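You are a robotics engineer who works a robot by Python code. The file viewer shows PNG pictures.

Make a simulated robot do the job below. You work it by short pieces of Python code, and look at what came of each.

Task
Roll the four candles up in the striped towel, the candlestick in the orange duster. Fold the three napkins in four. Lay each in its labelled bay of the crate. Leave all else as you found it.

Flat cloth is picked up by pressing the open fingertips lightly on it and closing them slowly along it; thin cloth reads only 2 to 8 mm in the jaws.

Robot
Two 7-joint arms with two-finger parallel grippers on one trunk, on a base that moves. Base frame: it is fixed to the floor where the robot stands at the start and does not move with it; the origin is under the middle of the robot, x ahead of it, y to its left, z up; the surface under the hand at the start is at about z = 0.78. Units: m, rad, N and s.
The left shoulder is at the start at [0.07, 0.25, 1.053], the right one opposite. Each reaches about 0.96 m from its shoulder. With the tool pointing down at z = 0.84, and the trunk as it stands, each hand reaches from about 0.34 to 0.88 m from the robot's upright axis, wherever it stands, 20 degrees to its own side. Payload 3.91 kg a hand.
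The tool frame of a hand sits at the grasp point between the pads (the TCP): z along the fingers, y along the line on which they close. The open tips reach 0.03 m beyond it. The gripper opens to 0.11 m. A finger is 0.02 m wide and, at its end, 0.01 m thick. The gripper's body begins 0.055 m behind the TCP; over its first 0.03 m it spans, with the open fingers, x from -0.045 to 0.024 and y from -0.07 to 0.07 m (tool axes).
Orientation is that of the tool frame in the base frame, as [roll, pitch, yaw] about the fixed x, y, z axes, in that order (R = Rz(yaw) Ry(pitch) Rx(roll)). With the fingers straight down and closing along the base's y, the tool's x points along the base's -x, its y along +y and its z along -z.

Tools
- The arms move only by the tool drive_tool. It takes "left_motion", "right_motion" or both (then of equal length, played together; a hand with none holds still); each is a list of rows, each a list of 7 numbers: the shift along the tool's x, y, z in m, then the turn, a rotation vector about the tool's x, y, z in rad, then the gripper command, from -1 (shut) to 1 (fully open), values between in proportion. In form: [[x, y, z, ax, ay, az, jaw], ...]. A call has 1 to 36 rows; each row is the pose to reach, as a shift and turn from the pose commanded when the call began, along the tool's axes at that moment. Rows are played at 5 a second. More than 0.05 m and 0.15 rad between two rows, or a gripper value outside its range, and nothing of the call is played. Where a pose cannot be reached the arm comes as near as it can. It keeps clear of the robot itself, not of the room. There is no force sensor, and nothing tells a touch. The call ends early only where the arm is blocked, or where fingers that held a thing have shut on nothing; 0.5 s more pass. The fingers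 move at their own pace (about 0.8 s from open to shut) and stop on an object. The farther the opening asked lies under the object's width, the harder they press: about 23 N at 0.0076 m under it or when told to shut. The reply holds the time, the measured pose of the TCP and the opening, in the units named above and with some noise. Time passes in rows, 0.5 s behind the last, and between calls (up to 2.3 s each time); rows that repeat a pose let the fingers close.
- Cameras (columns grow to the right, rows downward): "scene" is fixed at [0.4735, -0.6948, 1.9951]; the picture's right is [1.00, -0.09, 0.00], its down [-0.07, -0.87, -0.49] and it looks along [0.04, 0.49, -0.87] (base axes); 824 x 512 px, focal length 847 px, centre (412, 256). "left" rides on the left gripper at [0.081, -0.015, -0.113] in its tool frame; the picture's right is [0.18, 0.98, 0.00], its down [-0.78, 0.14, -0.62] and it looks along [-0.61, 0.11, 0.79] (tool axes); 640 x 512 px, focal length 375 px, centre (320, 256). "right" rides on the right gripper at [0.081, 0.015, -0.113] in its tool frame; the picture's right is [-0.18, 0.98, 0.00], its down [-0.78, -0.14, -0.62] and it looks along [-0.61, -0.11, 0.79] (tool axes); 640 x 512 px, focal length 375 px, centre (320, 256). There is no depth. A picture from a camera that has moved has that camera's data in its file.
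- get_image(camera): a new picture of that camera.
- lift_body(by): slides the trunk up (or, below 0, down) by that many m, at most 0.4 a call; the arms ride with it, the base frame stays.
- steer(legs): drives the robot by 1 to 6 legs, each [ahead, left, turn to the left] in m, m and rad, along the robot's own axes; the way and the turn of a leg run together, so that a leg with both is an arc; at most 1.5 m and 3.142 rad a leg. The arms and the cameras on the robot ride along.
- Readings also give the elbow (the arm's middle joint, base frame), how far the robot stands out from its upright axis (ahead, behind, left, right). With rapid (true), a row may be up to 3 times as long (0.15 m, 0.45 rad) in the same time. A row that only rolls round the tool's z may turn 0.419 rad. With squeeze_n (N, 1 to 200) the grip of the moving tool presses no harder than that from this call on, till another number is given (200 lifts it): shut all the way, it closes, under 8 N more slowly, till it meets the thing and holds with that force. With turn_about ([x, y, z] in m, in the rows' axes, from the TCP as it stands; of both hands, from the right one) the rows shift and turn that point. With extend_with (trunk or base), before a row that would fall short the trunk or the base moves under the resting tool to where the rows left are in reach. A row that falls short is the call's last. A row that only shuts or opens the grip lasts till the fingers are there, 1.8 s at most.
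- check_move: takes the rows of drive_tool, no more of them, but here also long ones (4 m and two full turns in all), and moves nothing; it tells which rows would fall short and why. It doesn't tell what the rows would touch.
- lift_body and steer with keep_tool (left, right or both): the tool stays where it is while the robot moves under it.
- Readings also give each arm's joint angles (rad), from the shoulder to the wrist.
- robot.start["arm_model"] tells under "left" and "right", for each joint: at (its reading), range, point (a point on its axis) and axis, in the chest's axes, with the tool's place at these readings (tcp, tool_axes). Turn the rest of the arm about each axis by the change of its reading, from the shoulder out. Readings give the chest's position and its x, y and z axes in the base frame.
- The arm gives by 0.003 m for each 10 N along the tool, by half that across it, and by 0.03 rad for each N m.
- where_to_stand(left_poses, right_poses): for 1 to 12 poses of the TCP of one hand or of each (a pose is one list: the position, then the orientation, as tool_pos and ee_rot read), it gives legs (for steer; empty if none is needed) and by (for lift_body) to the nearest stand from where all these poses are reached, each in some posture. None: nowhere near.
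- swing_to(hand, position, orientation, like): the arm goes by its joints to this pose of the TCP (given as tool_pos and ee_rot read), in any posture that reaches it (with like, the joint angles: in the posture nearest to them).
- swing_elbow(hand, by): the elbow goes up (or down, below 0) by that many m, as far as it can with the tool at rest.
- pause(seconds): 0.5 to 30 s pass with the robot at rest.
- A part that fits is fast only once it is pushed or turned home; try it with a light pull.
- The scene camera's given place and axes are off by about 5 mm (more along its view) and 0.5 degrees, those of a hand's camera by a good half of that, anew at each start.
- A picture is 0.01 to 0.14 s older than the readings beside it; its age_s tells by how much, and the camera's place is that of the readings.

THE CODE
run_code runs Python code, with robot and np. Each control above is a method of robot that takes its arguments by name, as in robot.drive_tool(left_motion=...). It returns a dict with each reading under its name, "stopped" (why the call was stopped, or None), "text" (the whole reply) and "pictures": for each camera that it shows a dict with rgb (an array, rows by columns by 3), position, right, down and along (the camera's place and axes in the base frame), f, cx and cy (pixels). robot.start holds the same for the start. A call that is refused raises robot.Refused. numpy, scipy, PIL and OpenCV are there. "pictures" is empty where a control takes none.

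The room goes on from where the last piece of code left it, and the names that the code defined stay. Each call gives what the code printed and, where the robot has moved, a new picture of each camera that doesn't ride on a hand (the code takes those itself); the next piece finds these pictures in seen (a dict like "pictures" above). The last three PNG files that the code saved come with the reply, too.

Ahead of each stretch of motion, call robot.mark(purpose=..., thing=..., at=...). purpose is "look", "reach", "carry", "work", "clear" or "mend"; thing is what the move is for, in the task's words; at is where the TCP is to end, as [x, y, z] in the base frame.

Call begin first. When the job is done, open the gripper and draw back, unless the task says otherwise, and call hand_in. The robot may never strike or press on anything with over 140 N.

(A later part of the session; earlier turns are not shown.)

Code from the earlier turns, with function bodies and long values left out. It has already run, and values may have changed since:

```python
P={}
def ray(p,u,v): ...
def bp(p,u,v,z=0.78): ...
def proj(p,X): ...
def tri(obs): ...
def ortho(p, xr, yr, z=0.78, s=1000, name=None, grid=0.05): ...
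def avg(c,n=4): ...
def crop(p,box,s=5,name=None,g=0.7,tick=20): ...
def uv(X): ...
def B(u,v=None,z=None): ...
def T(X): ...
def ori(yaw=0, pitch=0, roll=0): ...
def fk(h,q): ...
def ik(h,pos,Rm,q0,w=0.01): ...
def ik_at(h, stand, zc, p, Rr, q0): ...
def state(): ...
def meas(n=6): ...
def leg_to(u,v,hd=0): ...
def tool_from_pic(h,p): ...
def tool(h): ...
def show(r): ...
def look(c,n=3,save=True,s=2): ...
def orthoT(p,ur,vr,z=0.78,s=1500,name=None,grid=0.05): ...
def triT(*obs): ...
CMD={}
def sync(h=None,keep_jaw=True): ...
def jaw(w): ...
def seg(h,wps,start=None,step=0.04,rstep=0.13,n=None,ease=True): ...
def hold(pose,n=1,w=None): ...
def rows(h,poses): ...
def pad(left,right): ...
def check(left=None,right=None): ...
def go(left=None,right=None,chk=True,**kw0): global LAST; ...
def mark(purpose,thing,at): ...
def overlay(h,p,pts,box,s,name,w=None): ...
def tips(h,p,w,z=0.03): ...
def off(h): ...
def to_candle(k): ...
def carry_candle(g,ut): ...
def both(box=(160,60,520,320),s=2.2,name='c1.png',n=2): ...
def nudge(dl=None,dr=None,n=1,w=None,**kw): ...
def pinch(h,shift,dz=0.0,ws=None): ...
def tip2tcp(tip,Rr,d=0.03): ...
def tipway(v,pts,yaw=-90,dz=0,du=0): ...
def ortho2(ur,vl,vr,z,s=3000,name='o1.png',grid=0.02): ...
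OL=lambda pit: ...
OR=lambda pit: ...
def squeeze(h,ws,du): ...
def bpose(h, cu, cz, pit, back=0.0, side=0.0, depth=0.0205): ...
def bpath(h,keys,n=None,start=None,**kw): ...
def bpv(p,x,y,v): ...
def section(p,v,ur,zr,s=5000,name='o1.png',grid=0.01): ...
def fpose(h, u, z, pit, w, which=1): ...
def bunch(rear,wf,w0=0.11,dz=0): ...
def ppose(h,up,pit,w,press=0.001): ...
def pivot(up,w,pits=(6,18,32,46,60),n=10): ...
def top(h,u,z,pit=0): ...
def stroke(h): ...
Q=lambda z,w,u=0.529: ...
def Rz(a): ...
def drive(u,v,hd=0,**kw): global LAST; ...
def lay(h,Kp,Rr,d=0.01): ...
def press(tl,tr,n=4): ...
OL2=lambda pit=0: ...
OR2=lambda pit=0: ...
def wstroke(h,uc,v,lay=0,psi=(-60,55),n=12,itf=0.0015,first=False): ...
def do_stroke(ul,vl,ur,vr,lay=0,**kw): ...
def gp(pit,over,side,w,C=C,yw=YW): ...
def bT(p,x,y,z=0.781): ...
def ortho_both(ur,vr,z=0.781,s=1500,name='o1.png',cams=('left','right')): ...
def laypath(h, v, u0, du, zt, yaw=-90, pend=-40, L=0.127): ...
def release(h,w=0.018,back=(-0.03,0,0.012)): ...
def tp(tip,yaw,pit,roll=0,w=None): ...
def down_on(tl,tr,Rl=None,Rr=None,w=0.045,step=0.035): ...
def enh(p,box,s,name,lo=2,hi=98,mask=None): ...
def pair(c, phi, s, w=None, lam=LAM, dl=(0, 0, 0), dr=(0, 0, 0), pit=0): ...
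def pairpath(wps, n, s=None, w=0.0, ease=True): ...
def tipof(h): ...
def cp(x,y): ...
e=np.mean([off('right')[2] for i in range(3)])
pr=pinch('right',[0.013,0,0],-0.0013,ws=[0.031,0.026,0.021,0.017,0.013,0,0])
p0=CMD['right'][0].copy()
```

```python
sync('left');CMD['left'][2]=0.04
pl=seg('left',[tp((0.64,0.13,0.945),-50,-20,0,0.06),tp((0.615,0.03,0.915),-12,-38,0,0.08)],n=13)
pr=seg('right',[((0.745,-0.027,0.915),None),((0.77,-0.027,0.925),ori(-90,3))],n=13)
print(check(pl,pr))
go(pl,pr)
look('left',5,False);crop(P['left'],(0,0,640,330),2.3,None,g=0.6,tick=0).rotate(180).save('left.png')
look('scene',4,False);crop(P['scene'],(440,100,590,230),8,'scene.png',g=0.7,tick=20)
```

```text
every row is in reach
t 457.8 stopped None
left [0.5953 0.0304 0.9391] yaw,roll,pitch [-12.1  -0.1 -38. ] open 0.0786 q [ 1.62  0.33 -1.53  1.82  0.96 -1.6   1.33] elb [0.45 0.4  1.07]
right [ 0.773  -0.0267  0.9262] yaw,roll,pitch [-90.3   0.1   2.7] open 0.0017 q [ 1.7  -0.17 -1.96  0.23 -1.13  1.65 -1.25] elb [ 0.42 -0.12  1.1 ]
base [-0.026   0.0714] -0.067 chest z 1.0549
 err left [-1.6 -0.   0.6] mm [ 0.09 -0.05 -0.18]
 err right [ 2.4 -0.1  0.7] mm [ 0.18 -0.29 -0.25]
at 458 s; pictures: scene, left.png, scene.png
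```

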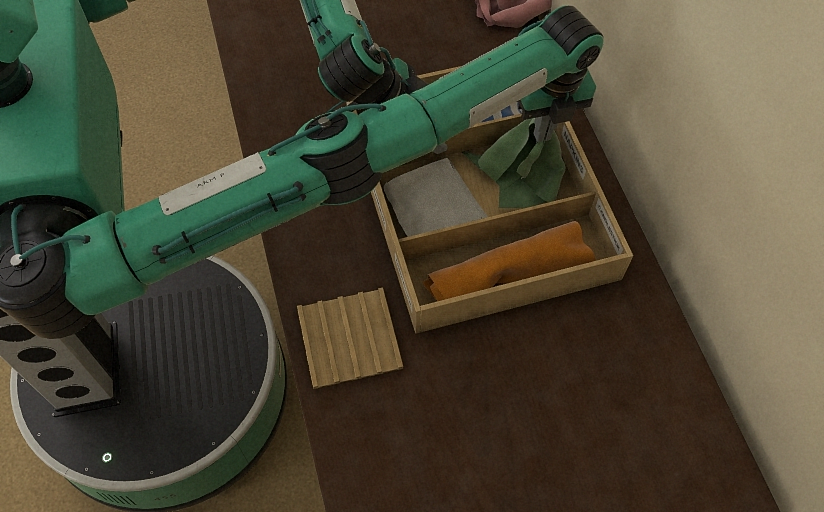

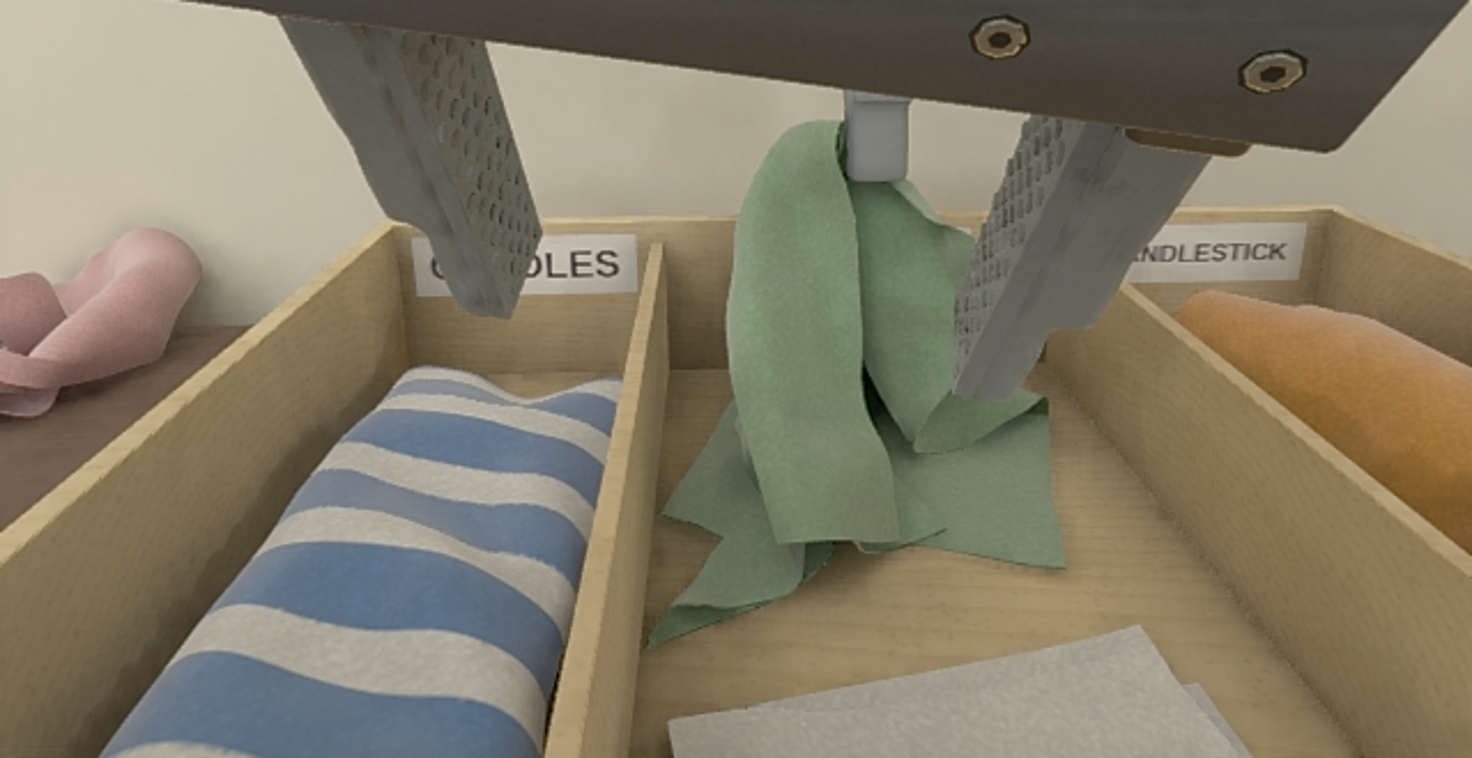

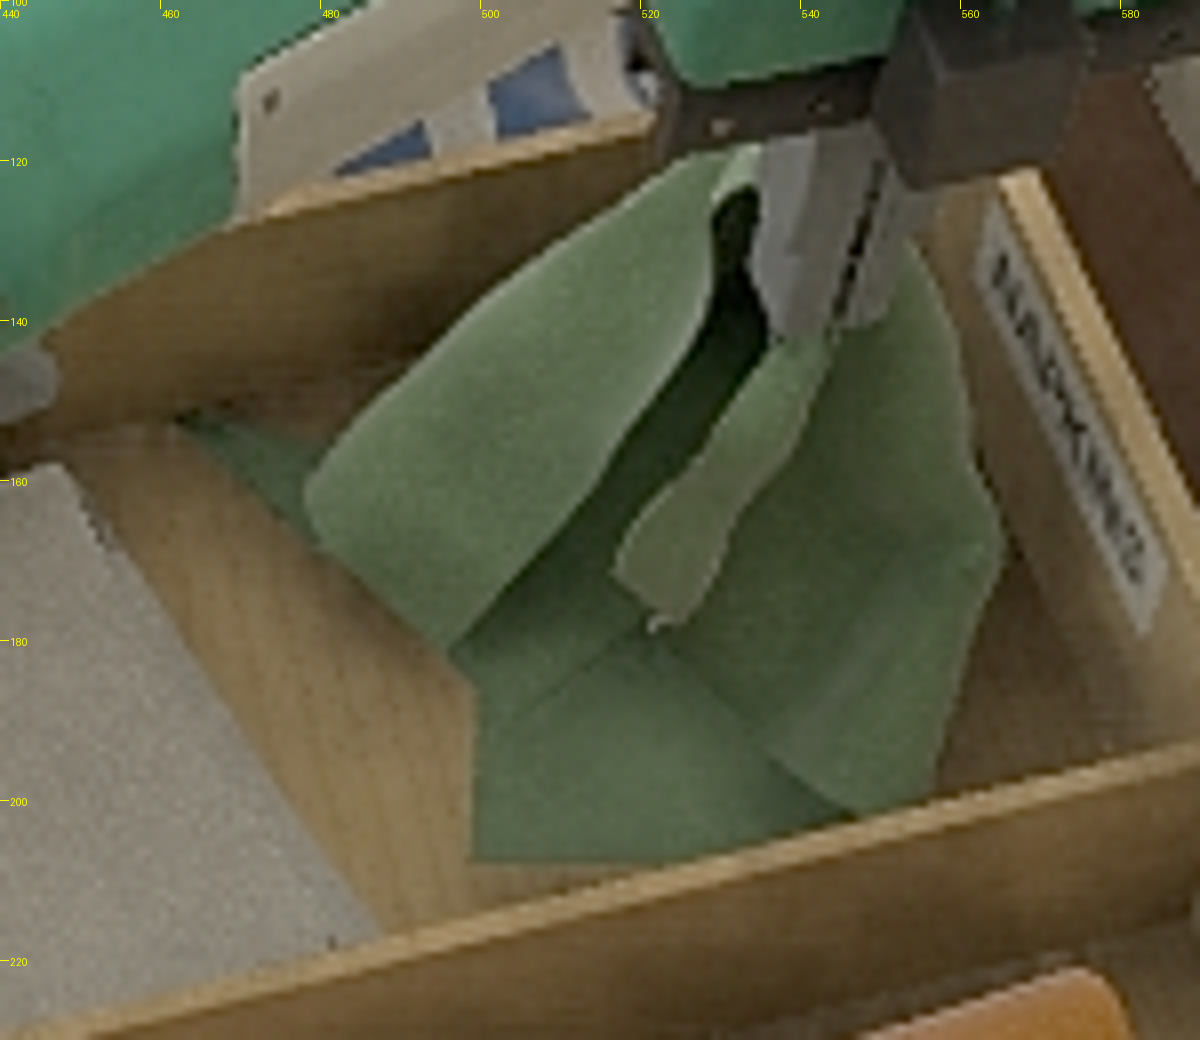

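```python
sync('right');CMD['right'][2]=0.0
pr=seg('right',[((0.755,-0.027,1.0),ori(-90,0)),((0.735,-0.027,1.10),ori(-90,-5))],step=0.025)
go(None,pr)
look('left',4,False);crop(P['left'],(0,0,640,330),2.3,None,g=0.6,tick=0).rotate(180).save('left.png')
look('scene',4,False);crop(P['scene'],(440,20,620,220),5.5,'scene.png',g=0.7,tick=20)
```

```text
t 460.2 stopped None
left [0.5953 0.03   0.939 ] yaw,roll,pitch [-12.2  -0.2 -38. ] open 0.0786 q [ 1.62  0.32 -1.53  1.82  0.96 -1.59  1.32] elb [0.45 0.4  1.07]
right [ 0.734  -0.0275  1.101 ] yaw,roll,pitch [-90.   -0.1  -4.9] open 0.0017 q [ 2.02  0.02 -1.92  0.65 -1.09  1.66 -1.05] elb [ 0.39 -0.2   1.22]
base [-0.026   0.0714] -0.067 chest z 1.055
 err left [-1.7 -0.2  0.5] mm [ 0.13 -0.03 -0.23]
 err right [-1.9 -1.1  0.6] mm [-0.01  0.21  0.03]
at 463 s; pictures: scene, left.png, scene.png
```

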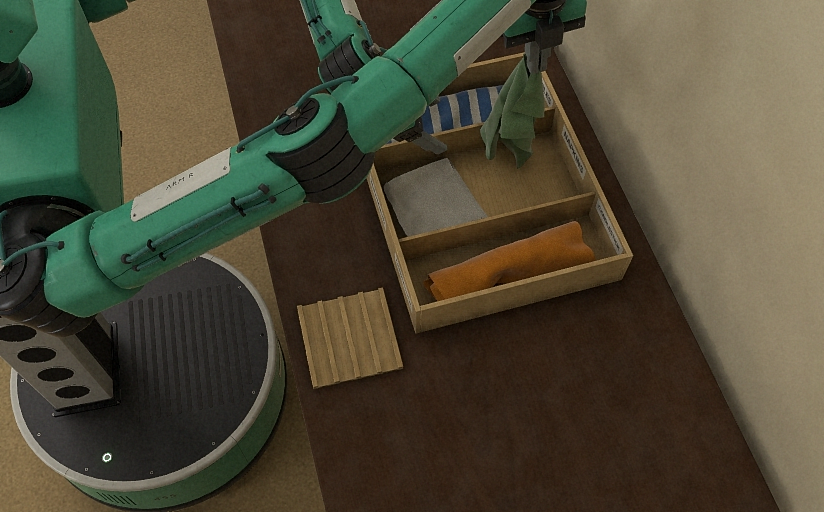

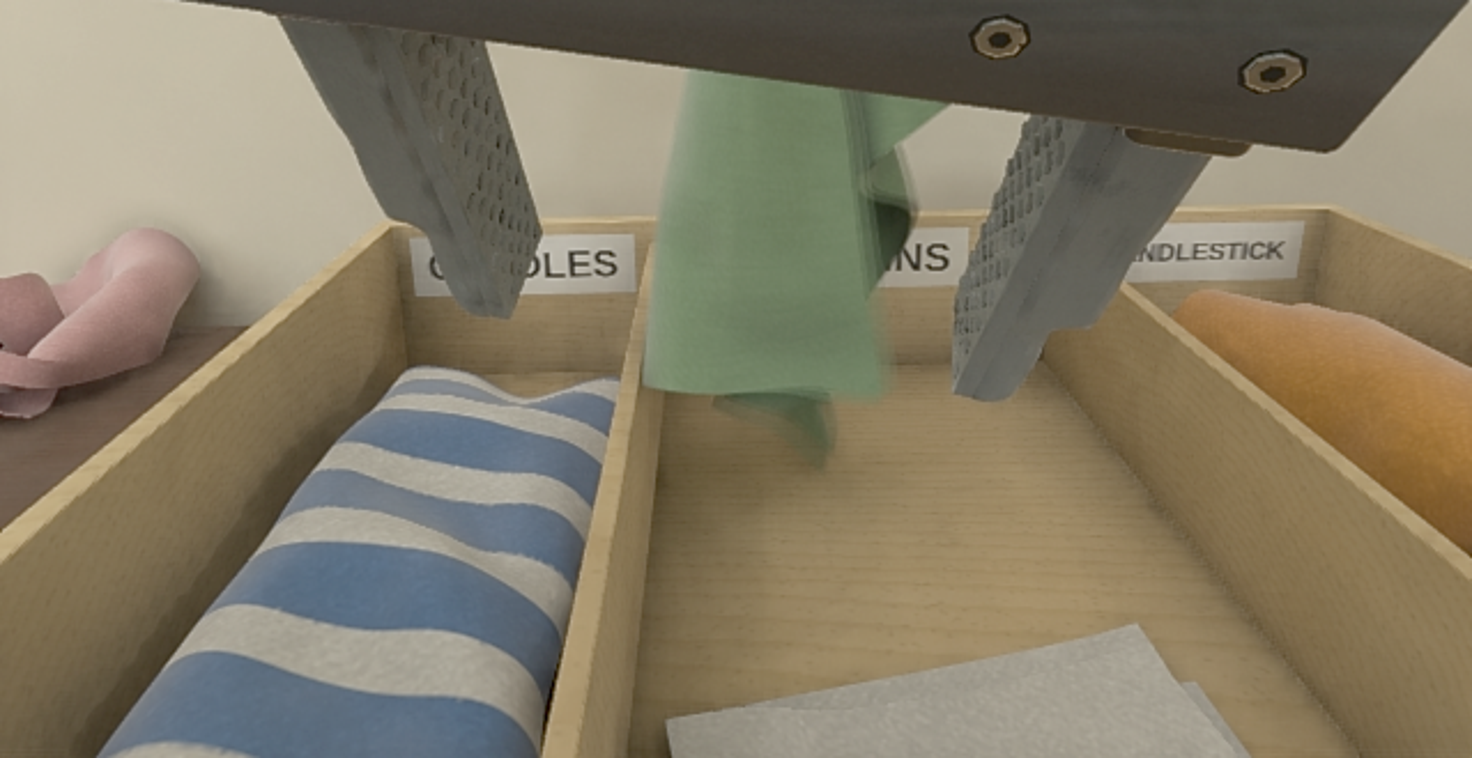

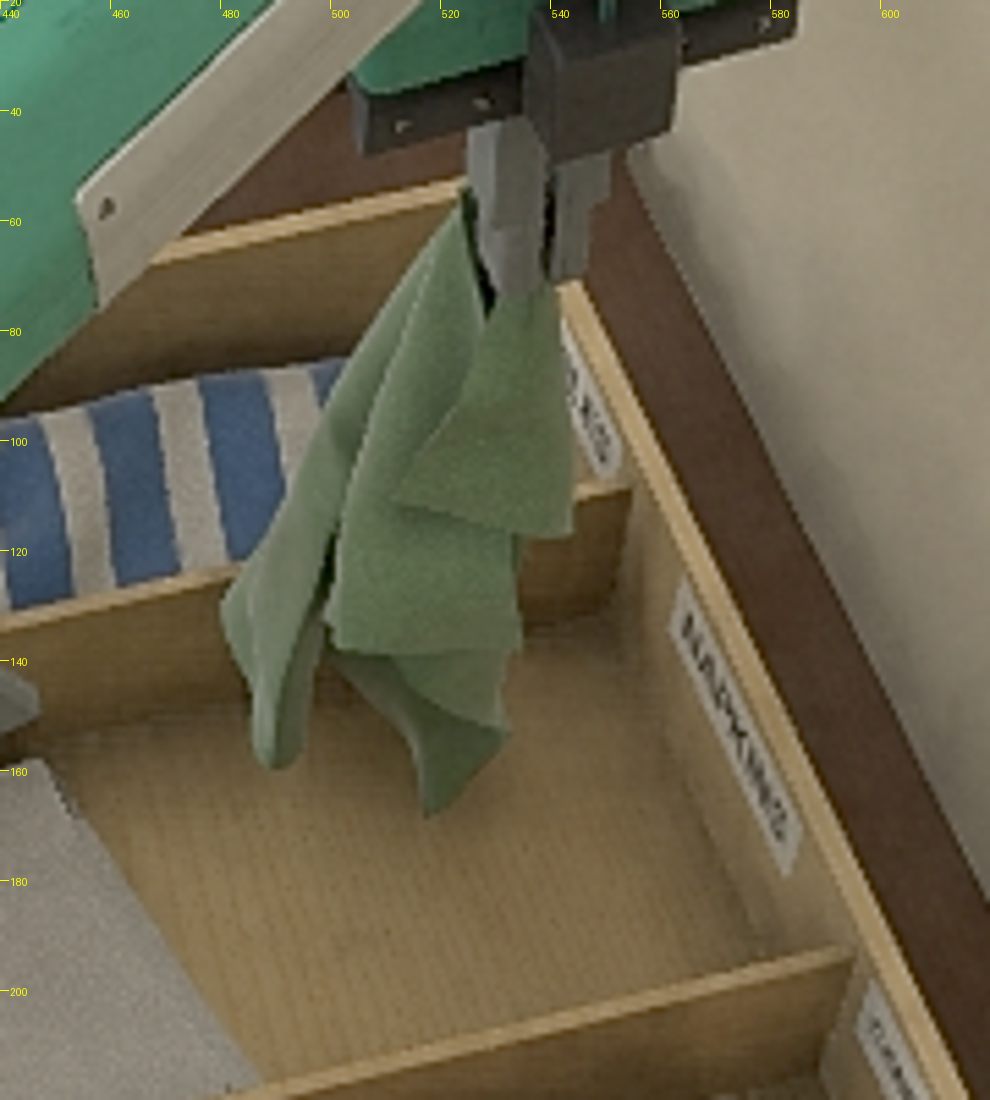

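```python
sync();CMD['right'][2]=0.0;CMD['left'][2]=0.08
pr=seg('right',[((0.72,-0.05,1.16),ori(-120,0)),((0.69,-0.10,1.175),ori(-180,0))],n=14)
pl=seg('left',[tp((0.54,-0.02,0.94),0,-45,0,0.05)],n=14)
print(check(pl,pr))
go(pl,pr)
drive(-0.028,0.49,0.14)
look('left',4,False);crop(P['left'],(0,0,640,330),2.3,None,g=0.7,tick=0).rotate(180).save('left.png')
look('right',2,True,1.6)
```

```text
every row is in reach
t 466.8 stopped None
left [ 0.5188 -0.0185  0.961 ] yaw,roll,pitch [  0.1   0.1 -44.9] open 0.0516 q [ 1.63  0.18 -1.52  1.95  0.88 -1.78  1.73] elb [0.46 0.34 1.08]
right [ 0.6902 -0.0995  1.1753] yaw,roll,pitch [180.    0.1  -0.1] open 0.0017 q [ 2.17  0.14 -2.01  0.73 -0.93  1.79  0.46] elb [ 0.36 -0.24  1.27]
base [-0.026   0.0714] -0.067 chest z 1.0555
 err left [-0.1  1.2 -0. ] mm [0.18 0.1  0.13]
 err right [-0.5  0.8 -0. ] mm [ 0.27 -0.01  0.09]
t 470.4 stopped None
left [0.5253 0.5114 0.9607] yaw,roll,pitch [  8.1   8.1 -44.3] open 0.0516 q [ 1.63  0.18 -1.52  1.95  0.88 -1.78  1.73] elb [0.39 0.86 1.08]
right [0.709  0.4659 1.1747] yaw,roll,pitch [-168.7    0.3   -0. ] open 0.0017 q [ 2.17  0.14 -2.01  0.73 -0.93  1.79  0.46] elb [0.41 0.26 1.27]
base [-0.0313  0.4928] 0.136 chest z 1.0557
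[0.84, 0.29, 0.36, 0.37]
at 474 s; pictures: scene, left.png, right.png
```

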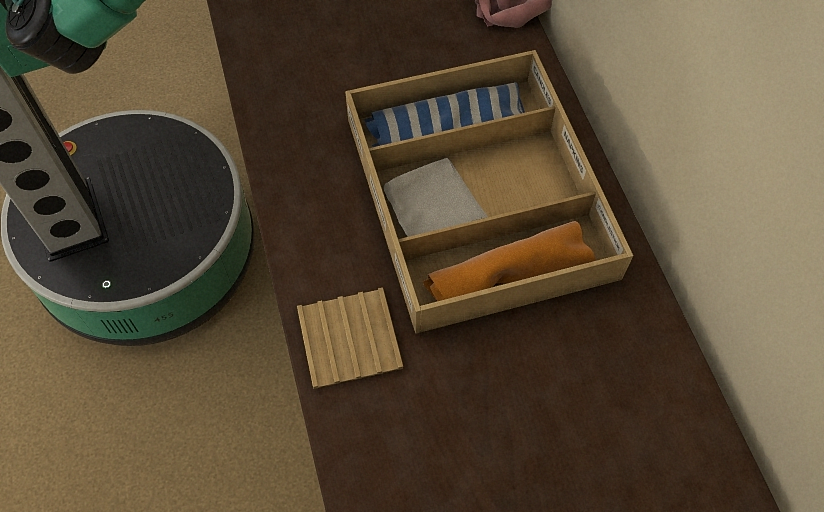

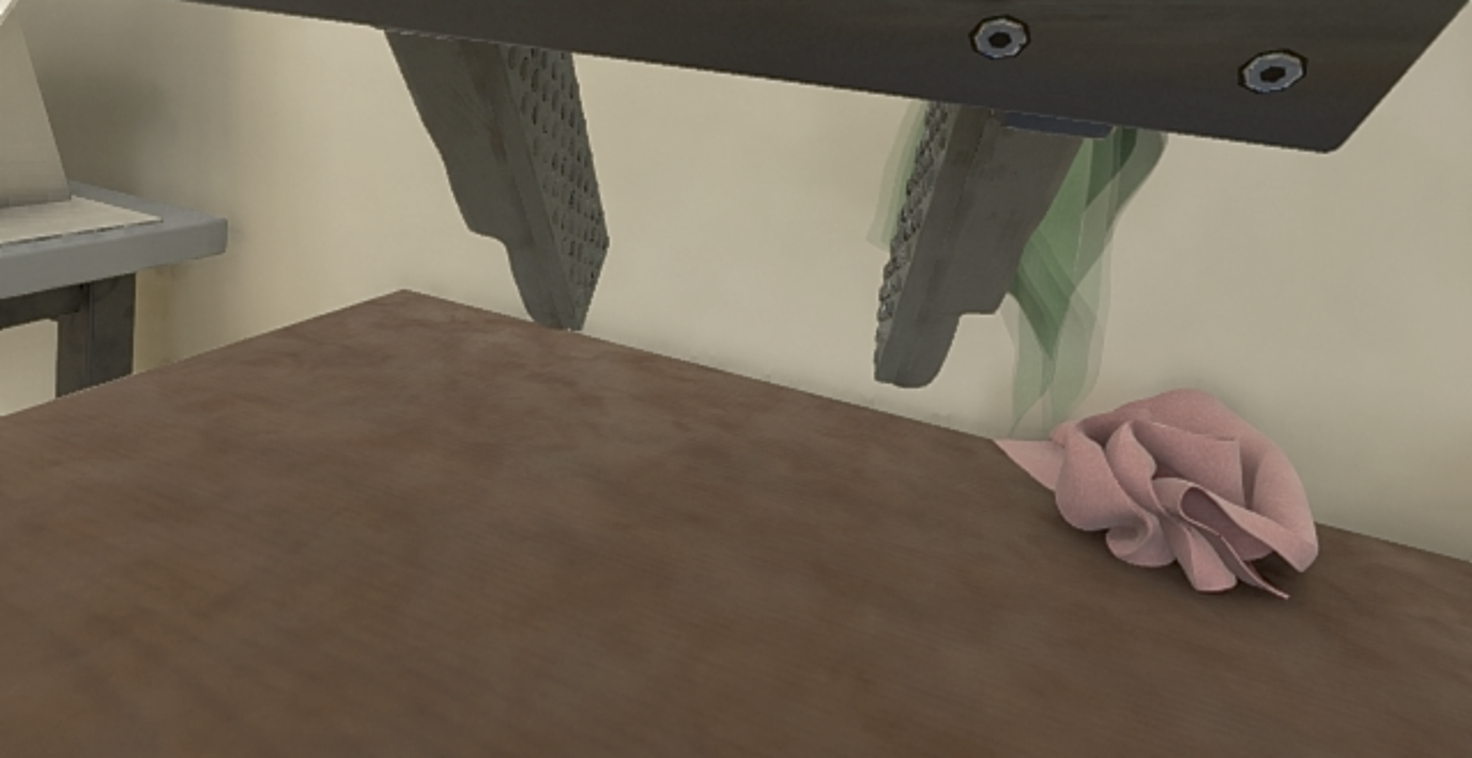

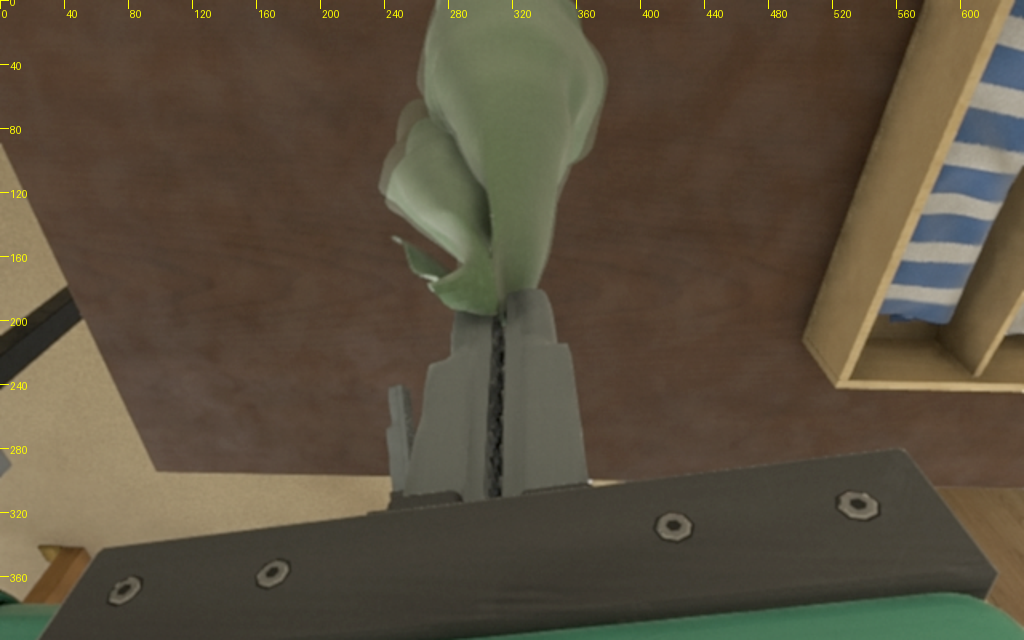

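```python
pr=seg('right',[((0.68,0.47,1.10),ori(-172,0))],n=9)
pl=seg('left',[tp((0.535,0.50,0.905),0,-48,0,0.06)],n=9)
print(check(pl,pr))
go(pl,pr)
look('left',1,False);crop(P['left'],(0,0,640,330),2.3,None,g=0.7,tick=0).rotate(180).save('left.png')
look('right',1,True,1.6);look('scene',2,False);crop(P['scene'],(330,0,520,80),6,'scene.png',g=0.8,tick=20)
```

```text
every row is in reach
t 475.8 stopped None
left [0.5134 0.4986 0.9245] yaw,roll,pitch [  0.1   0.1 -47.8] open 0.0583 q [ 1.58  0.22 -1.58  2.03  0.74 -1.64  1.66] elb [0.39 0.87 1.06]
right [0.681  0.4693 1.1   ] yaw,roll,pitch [-171.9   -0.1    0.2] open 0.0017 q [ 2.16  0.27 -2.03  1.08 -0.95  1.62  0.68] elb [0.41 0.21 1.26]
base [-0.0313  0.493 ] 0.136 chest z 1.0555
 err left [ 0.1 -1.5 -0.2] mm [0.03 0.19 0.06]
 err right [ 0.4 -0.  -0.3] mm [0.13 0.23 0.18]
at 477 s; pictures: scene, left.png, right.png, scene.png
```

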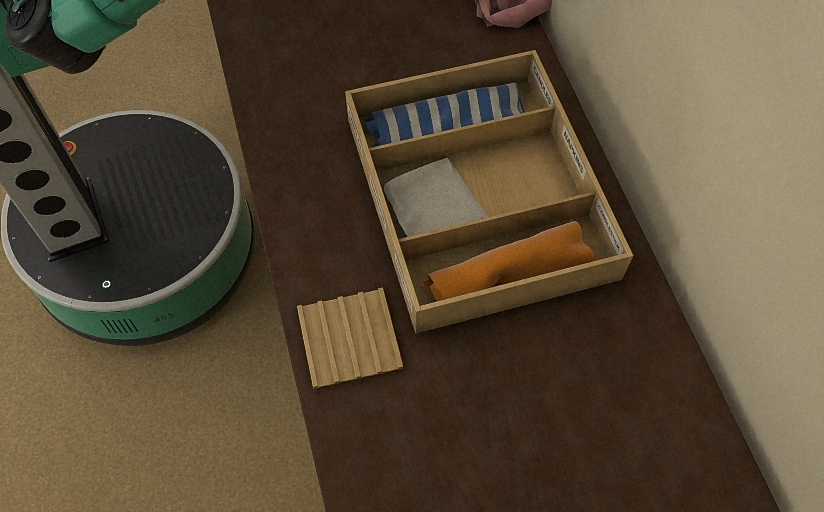

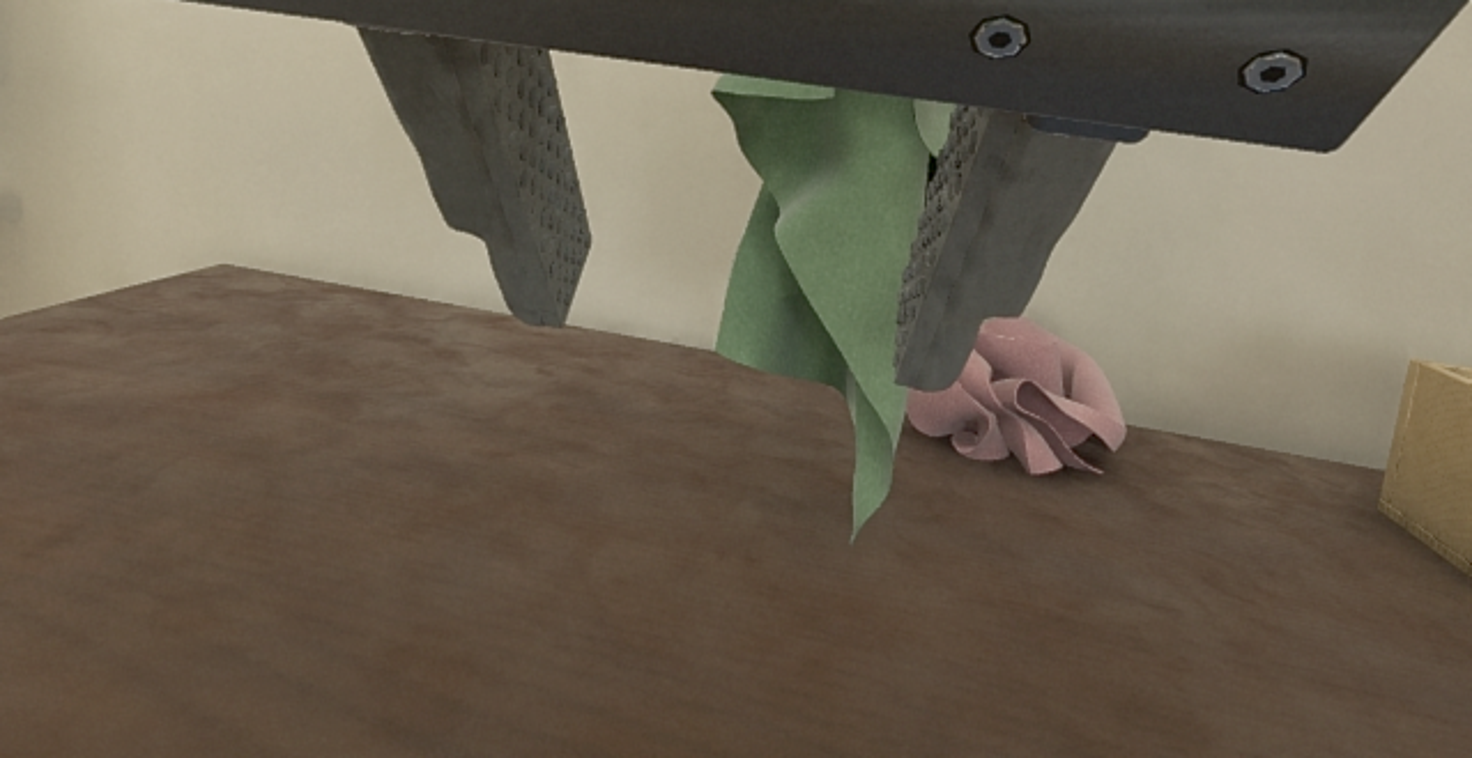

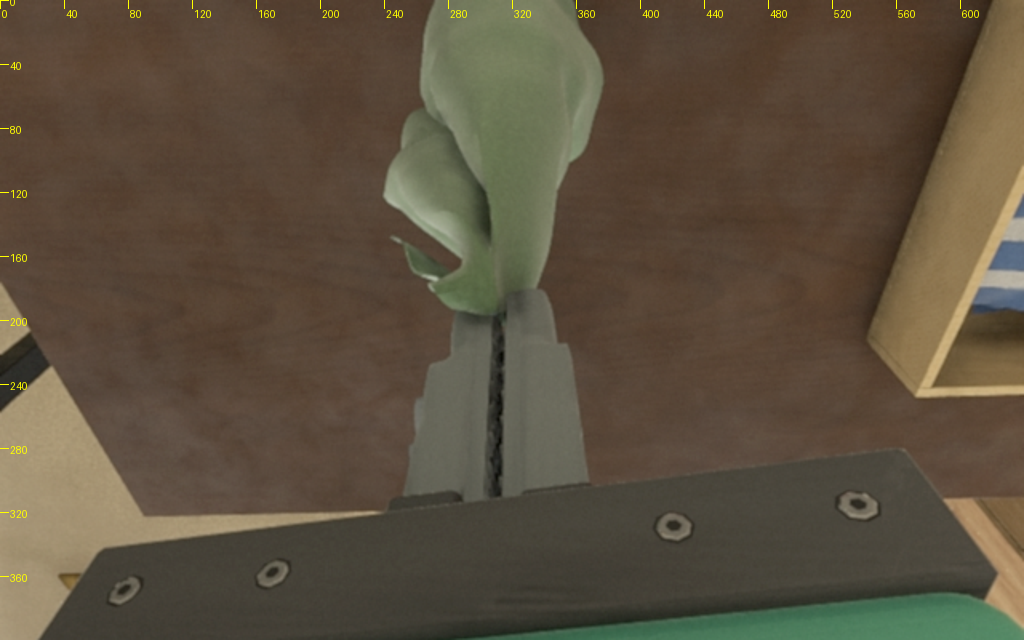

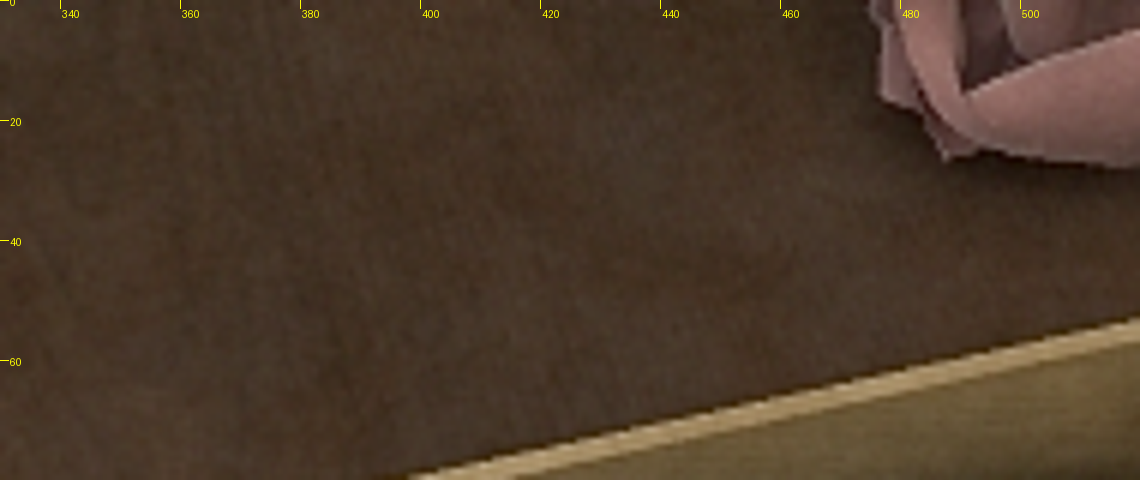

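```python
Lp=P['left']
def ray(p,x,y):
    d=np.array(p['along'])+np.array(p['right'])*(x-p['cx'])/p['f']+np.array(p['down'])*(y-p['cy'])/p['f']
    return T(p['position']),T(d)
def bpu(p,x,y,u):
    o,d=ray(p,x,y);return o+d*(u-o[0])/d[0]
tR=tipof('right');print(tR)
def up(x,y): return (640-x/2.3,330-y/2.3)
for nm,q in dict(low=(853,543),backL=(717,351),backR=(845,390),topc=(835,95),topl=(713,92),kink=(777,230)).items():
    print(nm,[(bpu(Lp,*up(*q),u).round(3).tolist(),round(float(np.linalg.norm(bpu(Lp,*up(*q),u)-tR)),3)) for u in (0.65,0.68,0.72)])
a=look('left',1,False);crop(a,(200,60,380,310),4.5,None,g=0.7,tick=0).rotate(180).save('left.png')
```

```text
[0.6803 0.4701 1.0698]
low [([0.65, 0.46, 0.803], 0.269), ([0.68, 0.457, 0.788], 0.282), ([0.72, 0.454, 0.768], 0.305)]
backL [([0.65, 0.513, 0.858], 0.218), ([0.68, 0.516, 0.849], 0.225), ([0.72, 0.52, 0.837], 0.241)]
backR [([0.65, 0.47, 0.853], 0.219), ([0.68, 0.468, 0.843], 0.227), ([0.72, 0.466, 0.83], 0.243)]
topc [([0.65, 0.486, 0.946], 0.128), ([0.68, 0.487, 0.947], 0.124), ([0.72, 0.487, 0.947], 0.13)]
topl [([0.65, 0.525, 0.942], 0.142), ([0.68, 0.529, 0.942], 0.141), ([0.72, 0.536, 0.942], 0.149)]
kink [([0.65, 0.498, 0.901], 0.174), ([0.68, 0.5, 0.896], 0.176), ([0.72, 0.502, 0.891], 0.186)]
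at 477 s; pictures: left.png
```

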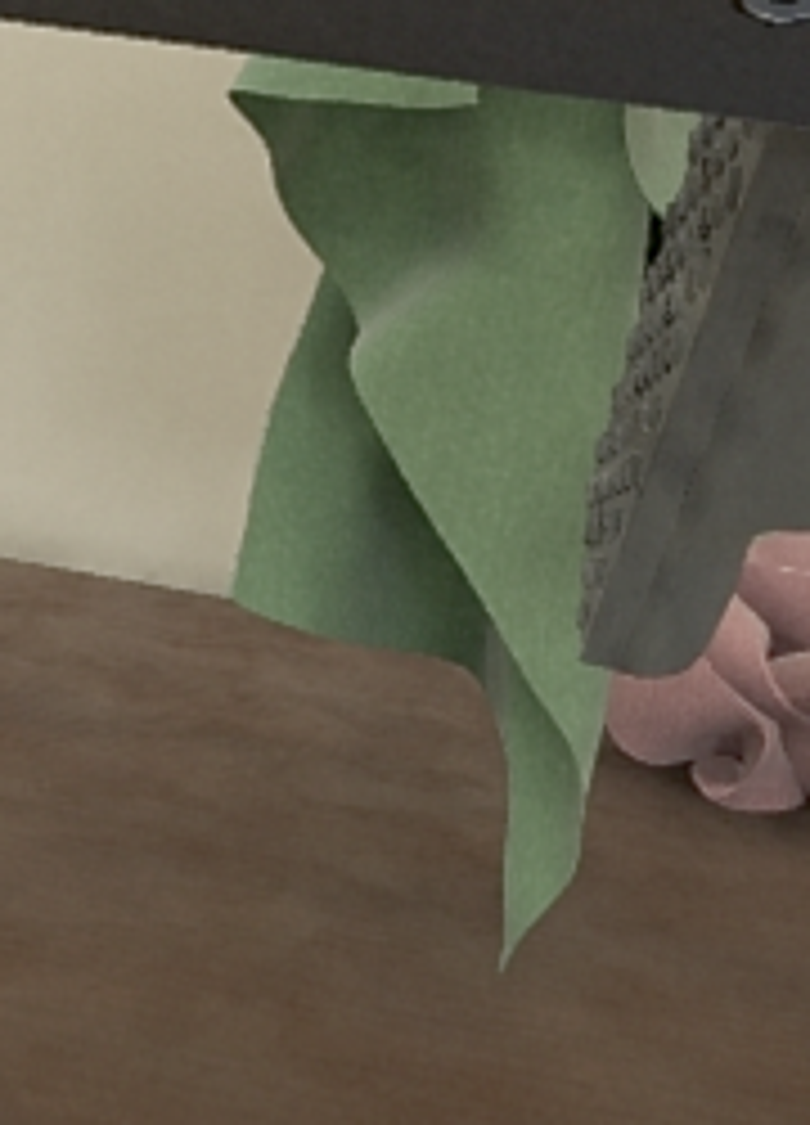

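```python
sync();CMD['right'][2]=0.0;CMD['left'][2]=0.06
def tq(tip,az,pit,w=None,spin=0):
    Rr=Rz(az)*ori(spin,pit);return (tip2tcp(tip,Rr),Rr,w)
pr=seg('right',[((0.68,0.47,1.096),ori(-232,0))],n=12)
pl=seg('left',[tq((0.585,0.44,0.962),28,-66,0.06)],n=12)
print(check(pl,pr))
go(pl,pr)
a=look('left',1,False);crop(a,(0,0,640,330),2.3,None,g=0.7,tick=0).rotate(180).save('left.png')
look('right',1,True,1.6)
```

```text
every row is in reach
t 480.6 stopped None
left [0.5605 0.4263 0.9745] yaw,roll,pitch [ 12.1  25.1 -63.5] open 0.0583 q [ 1.8  -0.19 -1.78  1.6   0.79 -1.92  2.04] elb [0.4  0.71 1.14]
right [0.6809 0.4693 1.0971] yaw,roll,pitch [127.8  -0.   -0.4] open 0.0017 q [ 2.23  0.23 -2.19  1.09 -0.82  1.53  1.68] elb [0.4  0.22 1.29]
base [-0.0313  0.493 ] 0.136 chest z 1.0557
 err left [-0.8 -1.1  0.5] mm [ 0.17 -0.2  -0.22]
 err right [0.3 0.2 0.8] mm [ 0.07 -0.38 -0.12]
at 481 s; pictures: scene, left.png, right.png
```

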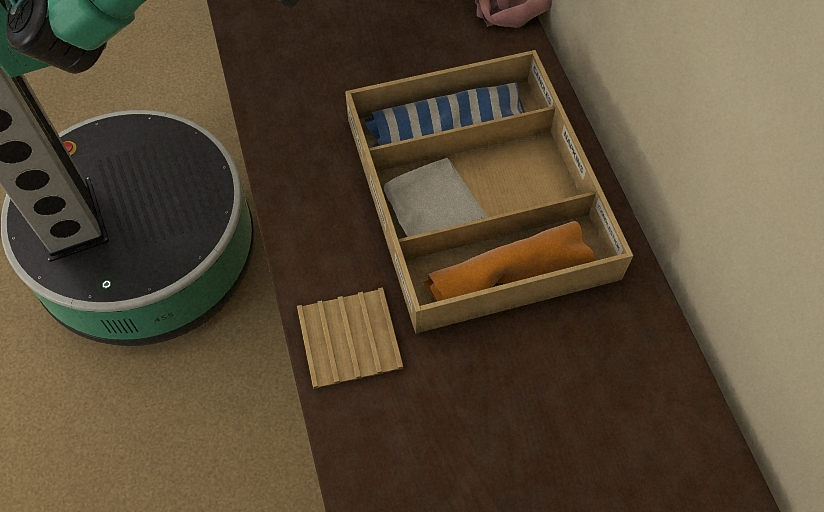

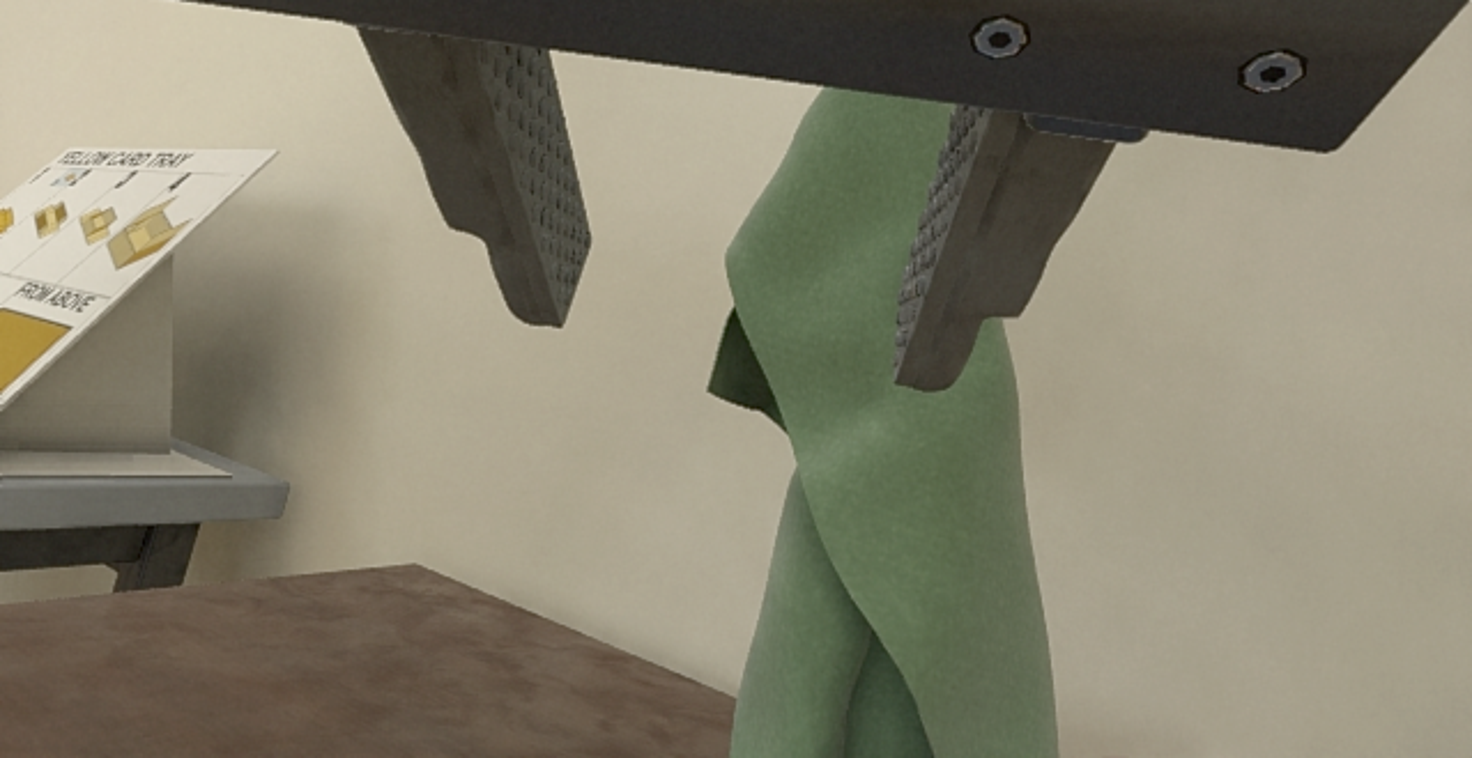

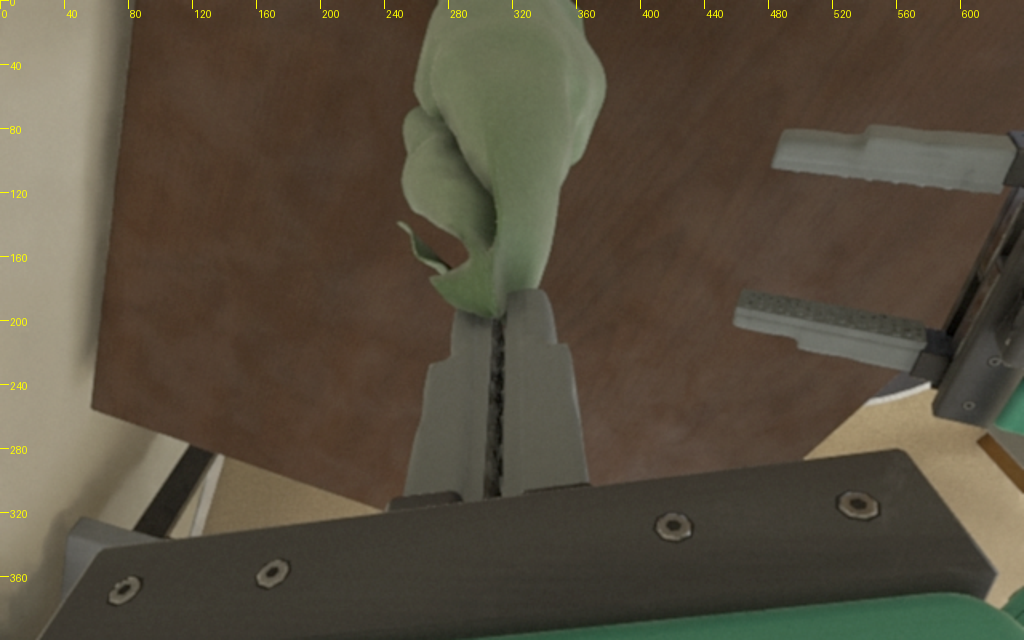

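```python
Lq=P['left'];Rq=P['right'];tR=tipof('right')
X,er=triT((Lq,*up(708,390)),(Rq,250,139));print(X,er,np.linalg.norm(X-tR))
for nm,q in dict(c=(708,390),shoulder=(727,260),e1=(800,465),e2=(935,755)).items():
    print(nm,[(bpu(Lq,*up(*q),u).round(3).tolist(),round(float(np.linalg.norm(bpu(Lq,*up(*q),u)-tR)),3)) for u in (0.66,0.69,0.72)])
crop(Rq,(220,0,400,220),5,'right.png',g=0.8,tick=20)
```

```text
[0.8387 0.4068 0.887 ] [array([-178.3,  -94.6]), array([-112.2, -273.4])] 0.24774035585192614
c [([0.66, 0.492, 0.943], 0.128), ([0.69, 0.512, 0.942], 0.132), ([0.72, 0.532, 0.942], 0.145)]
shoulder [([0.66, 0.493, 0.981], 0.091), ([0.69, 0.513, 0.986], 0.092), ([0.72, 0.533, 0.99], 0.106)]
e1 [([0.66, 0.459, 0.928], 0.141), ([0.69, 0.474, 0.925], 0.142), ([0.72, 0.49, 0.923], 0.151)]
e2 [([0.66, 0.416, 0.874], 0.201), ([0.69, 0.425, 0.864], 0.208), ([0.72, 0.435, 0.854], 0.219)]
at 481 s; pictures: right.png
```

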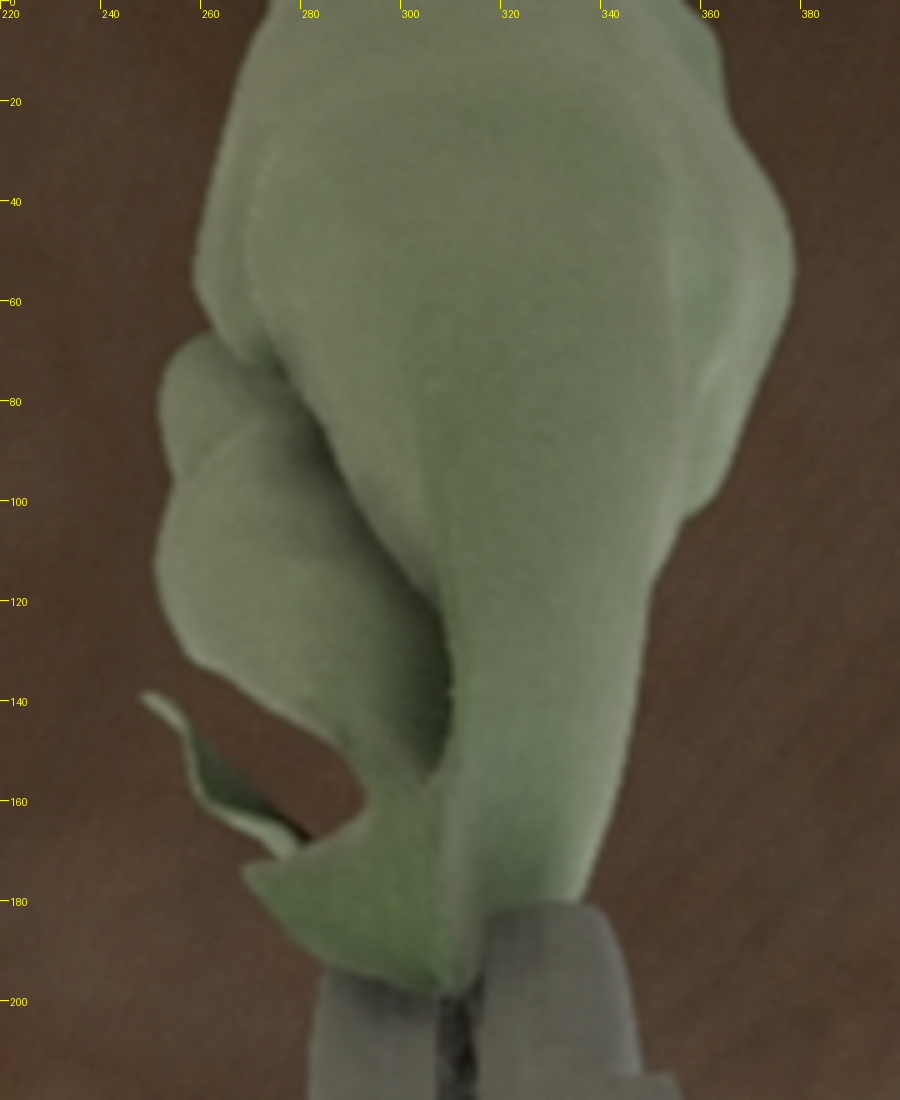

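```python
sync();CMD['right'][2]=0.0;CMD['left'][2]=0.06
pl=seg('left',[tq((0.50,0.52,0.965),15,-55,0.05),tq((0.50,0.70,0.97),0,-30,0.04),tq((0.55,0.80,0.97),0,-8,0.035)],n=14)
pr=hold(CMD['right'],4)+seg('right',[((0.66,0.52,1.115),ori(-205,0)),((0.64,0.59,1.11),ori(-180,0))],n=10)
pr2=seg('right',[((0.635,0.56,1.085),),((0.63,0.48,1.04),),((0.62,0.39,0.965),),((0.615,0.33,0.90),)],start=pr[-1],n=15)
pl2=seg('left',[tq((0.585,0.62,0.93),0,0,0.035)],start=pl[-1],n=15)
pl2=hold(pl[-1],6)+seg('left',[tq((0.585,0.62,0.93),0,0,0.035)],start=pl[-1],n=9)
print(check(pl+pl2[:12],pr+pr2[:12]))
go(pl,pr);go(pl2,pr2)
look('left',2,True,1.6);look('right',2,True,1.6)
orthoT(P['left'],(0.50,0.78),(0.34,0.70),0.785,3000,'o1.png',0.02)
```

```text
every row is in reach
t 485.1 stopped None
left [0.5463 0.8019 0.9972] yaw,roll,pitch [-0.  -0.5 -8.1] open 0.0354 q [ 1.98  0.78 -1.79  1.74  1.77 -1.49  0.8 ] elb [0.24 1.05 1.17]
right [0.6417 0.59   1.1089] yaw,roll,pitch [179.6  -0.2   0.2] open 0.0017 q [ 2.15  0.05 -1.99  0.97 -0.89  1.62  0.96] elb [0.41 0.3  1.27]
base [-0.0313  0.493 ] 0.136 chest z 1.0562
 err left [ 0.5  2.1 -2.6] mm [-0.34 -0.14 -0.05]
 err right [ 1.   0.5 -1.6] mm [-0.12  0.29 -0.3 ]
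t 490.3 stopped None
left [0.5859 0.621  0.9588] yaw,roll,pitch [ 0.1 -0.2 -0. ] open 0.0354 q [ 1.89  0.34 -1.78  1.48  1.87 -1.5   0.96] elb [0.35 0.91 1.17]
right [0.6145 0.3289 0.9   ] yaw,roll,pitch [179.7  -0.4   0. ] open 0.0017 q [ 2.07  0.69 -2.19  1.69 -1.22  1.27  0.96] elb [0.39 0.05 1.2 ]
base [-0.0313  0.493 ] 0.136 chest z 1.0548
 err left [ 0.7  0.7 -1.3] mm [-0.12 -0.03  0.09]
 err right [-1.4 -0.8 -0.2] mm [-0.29  0.07 -0.29]
at 490 s; pictures: scene, left.png, right.png, o1.png
```

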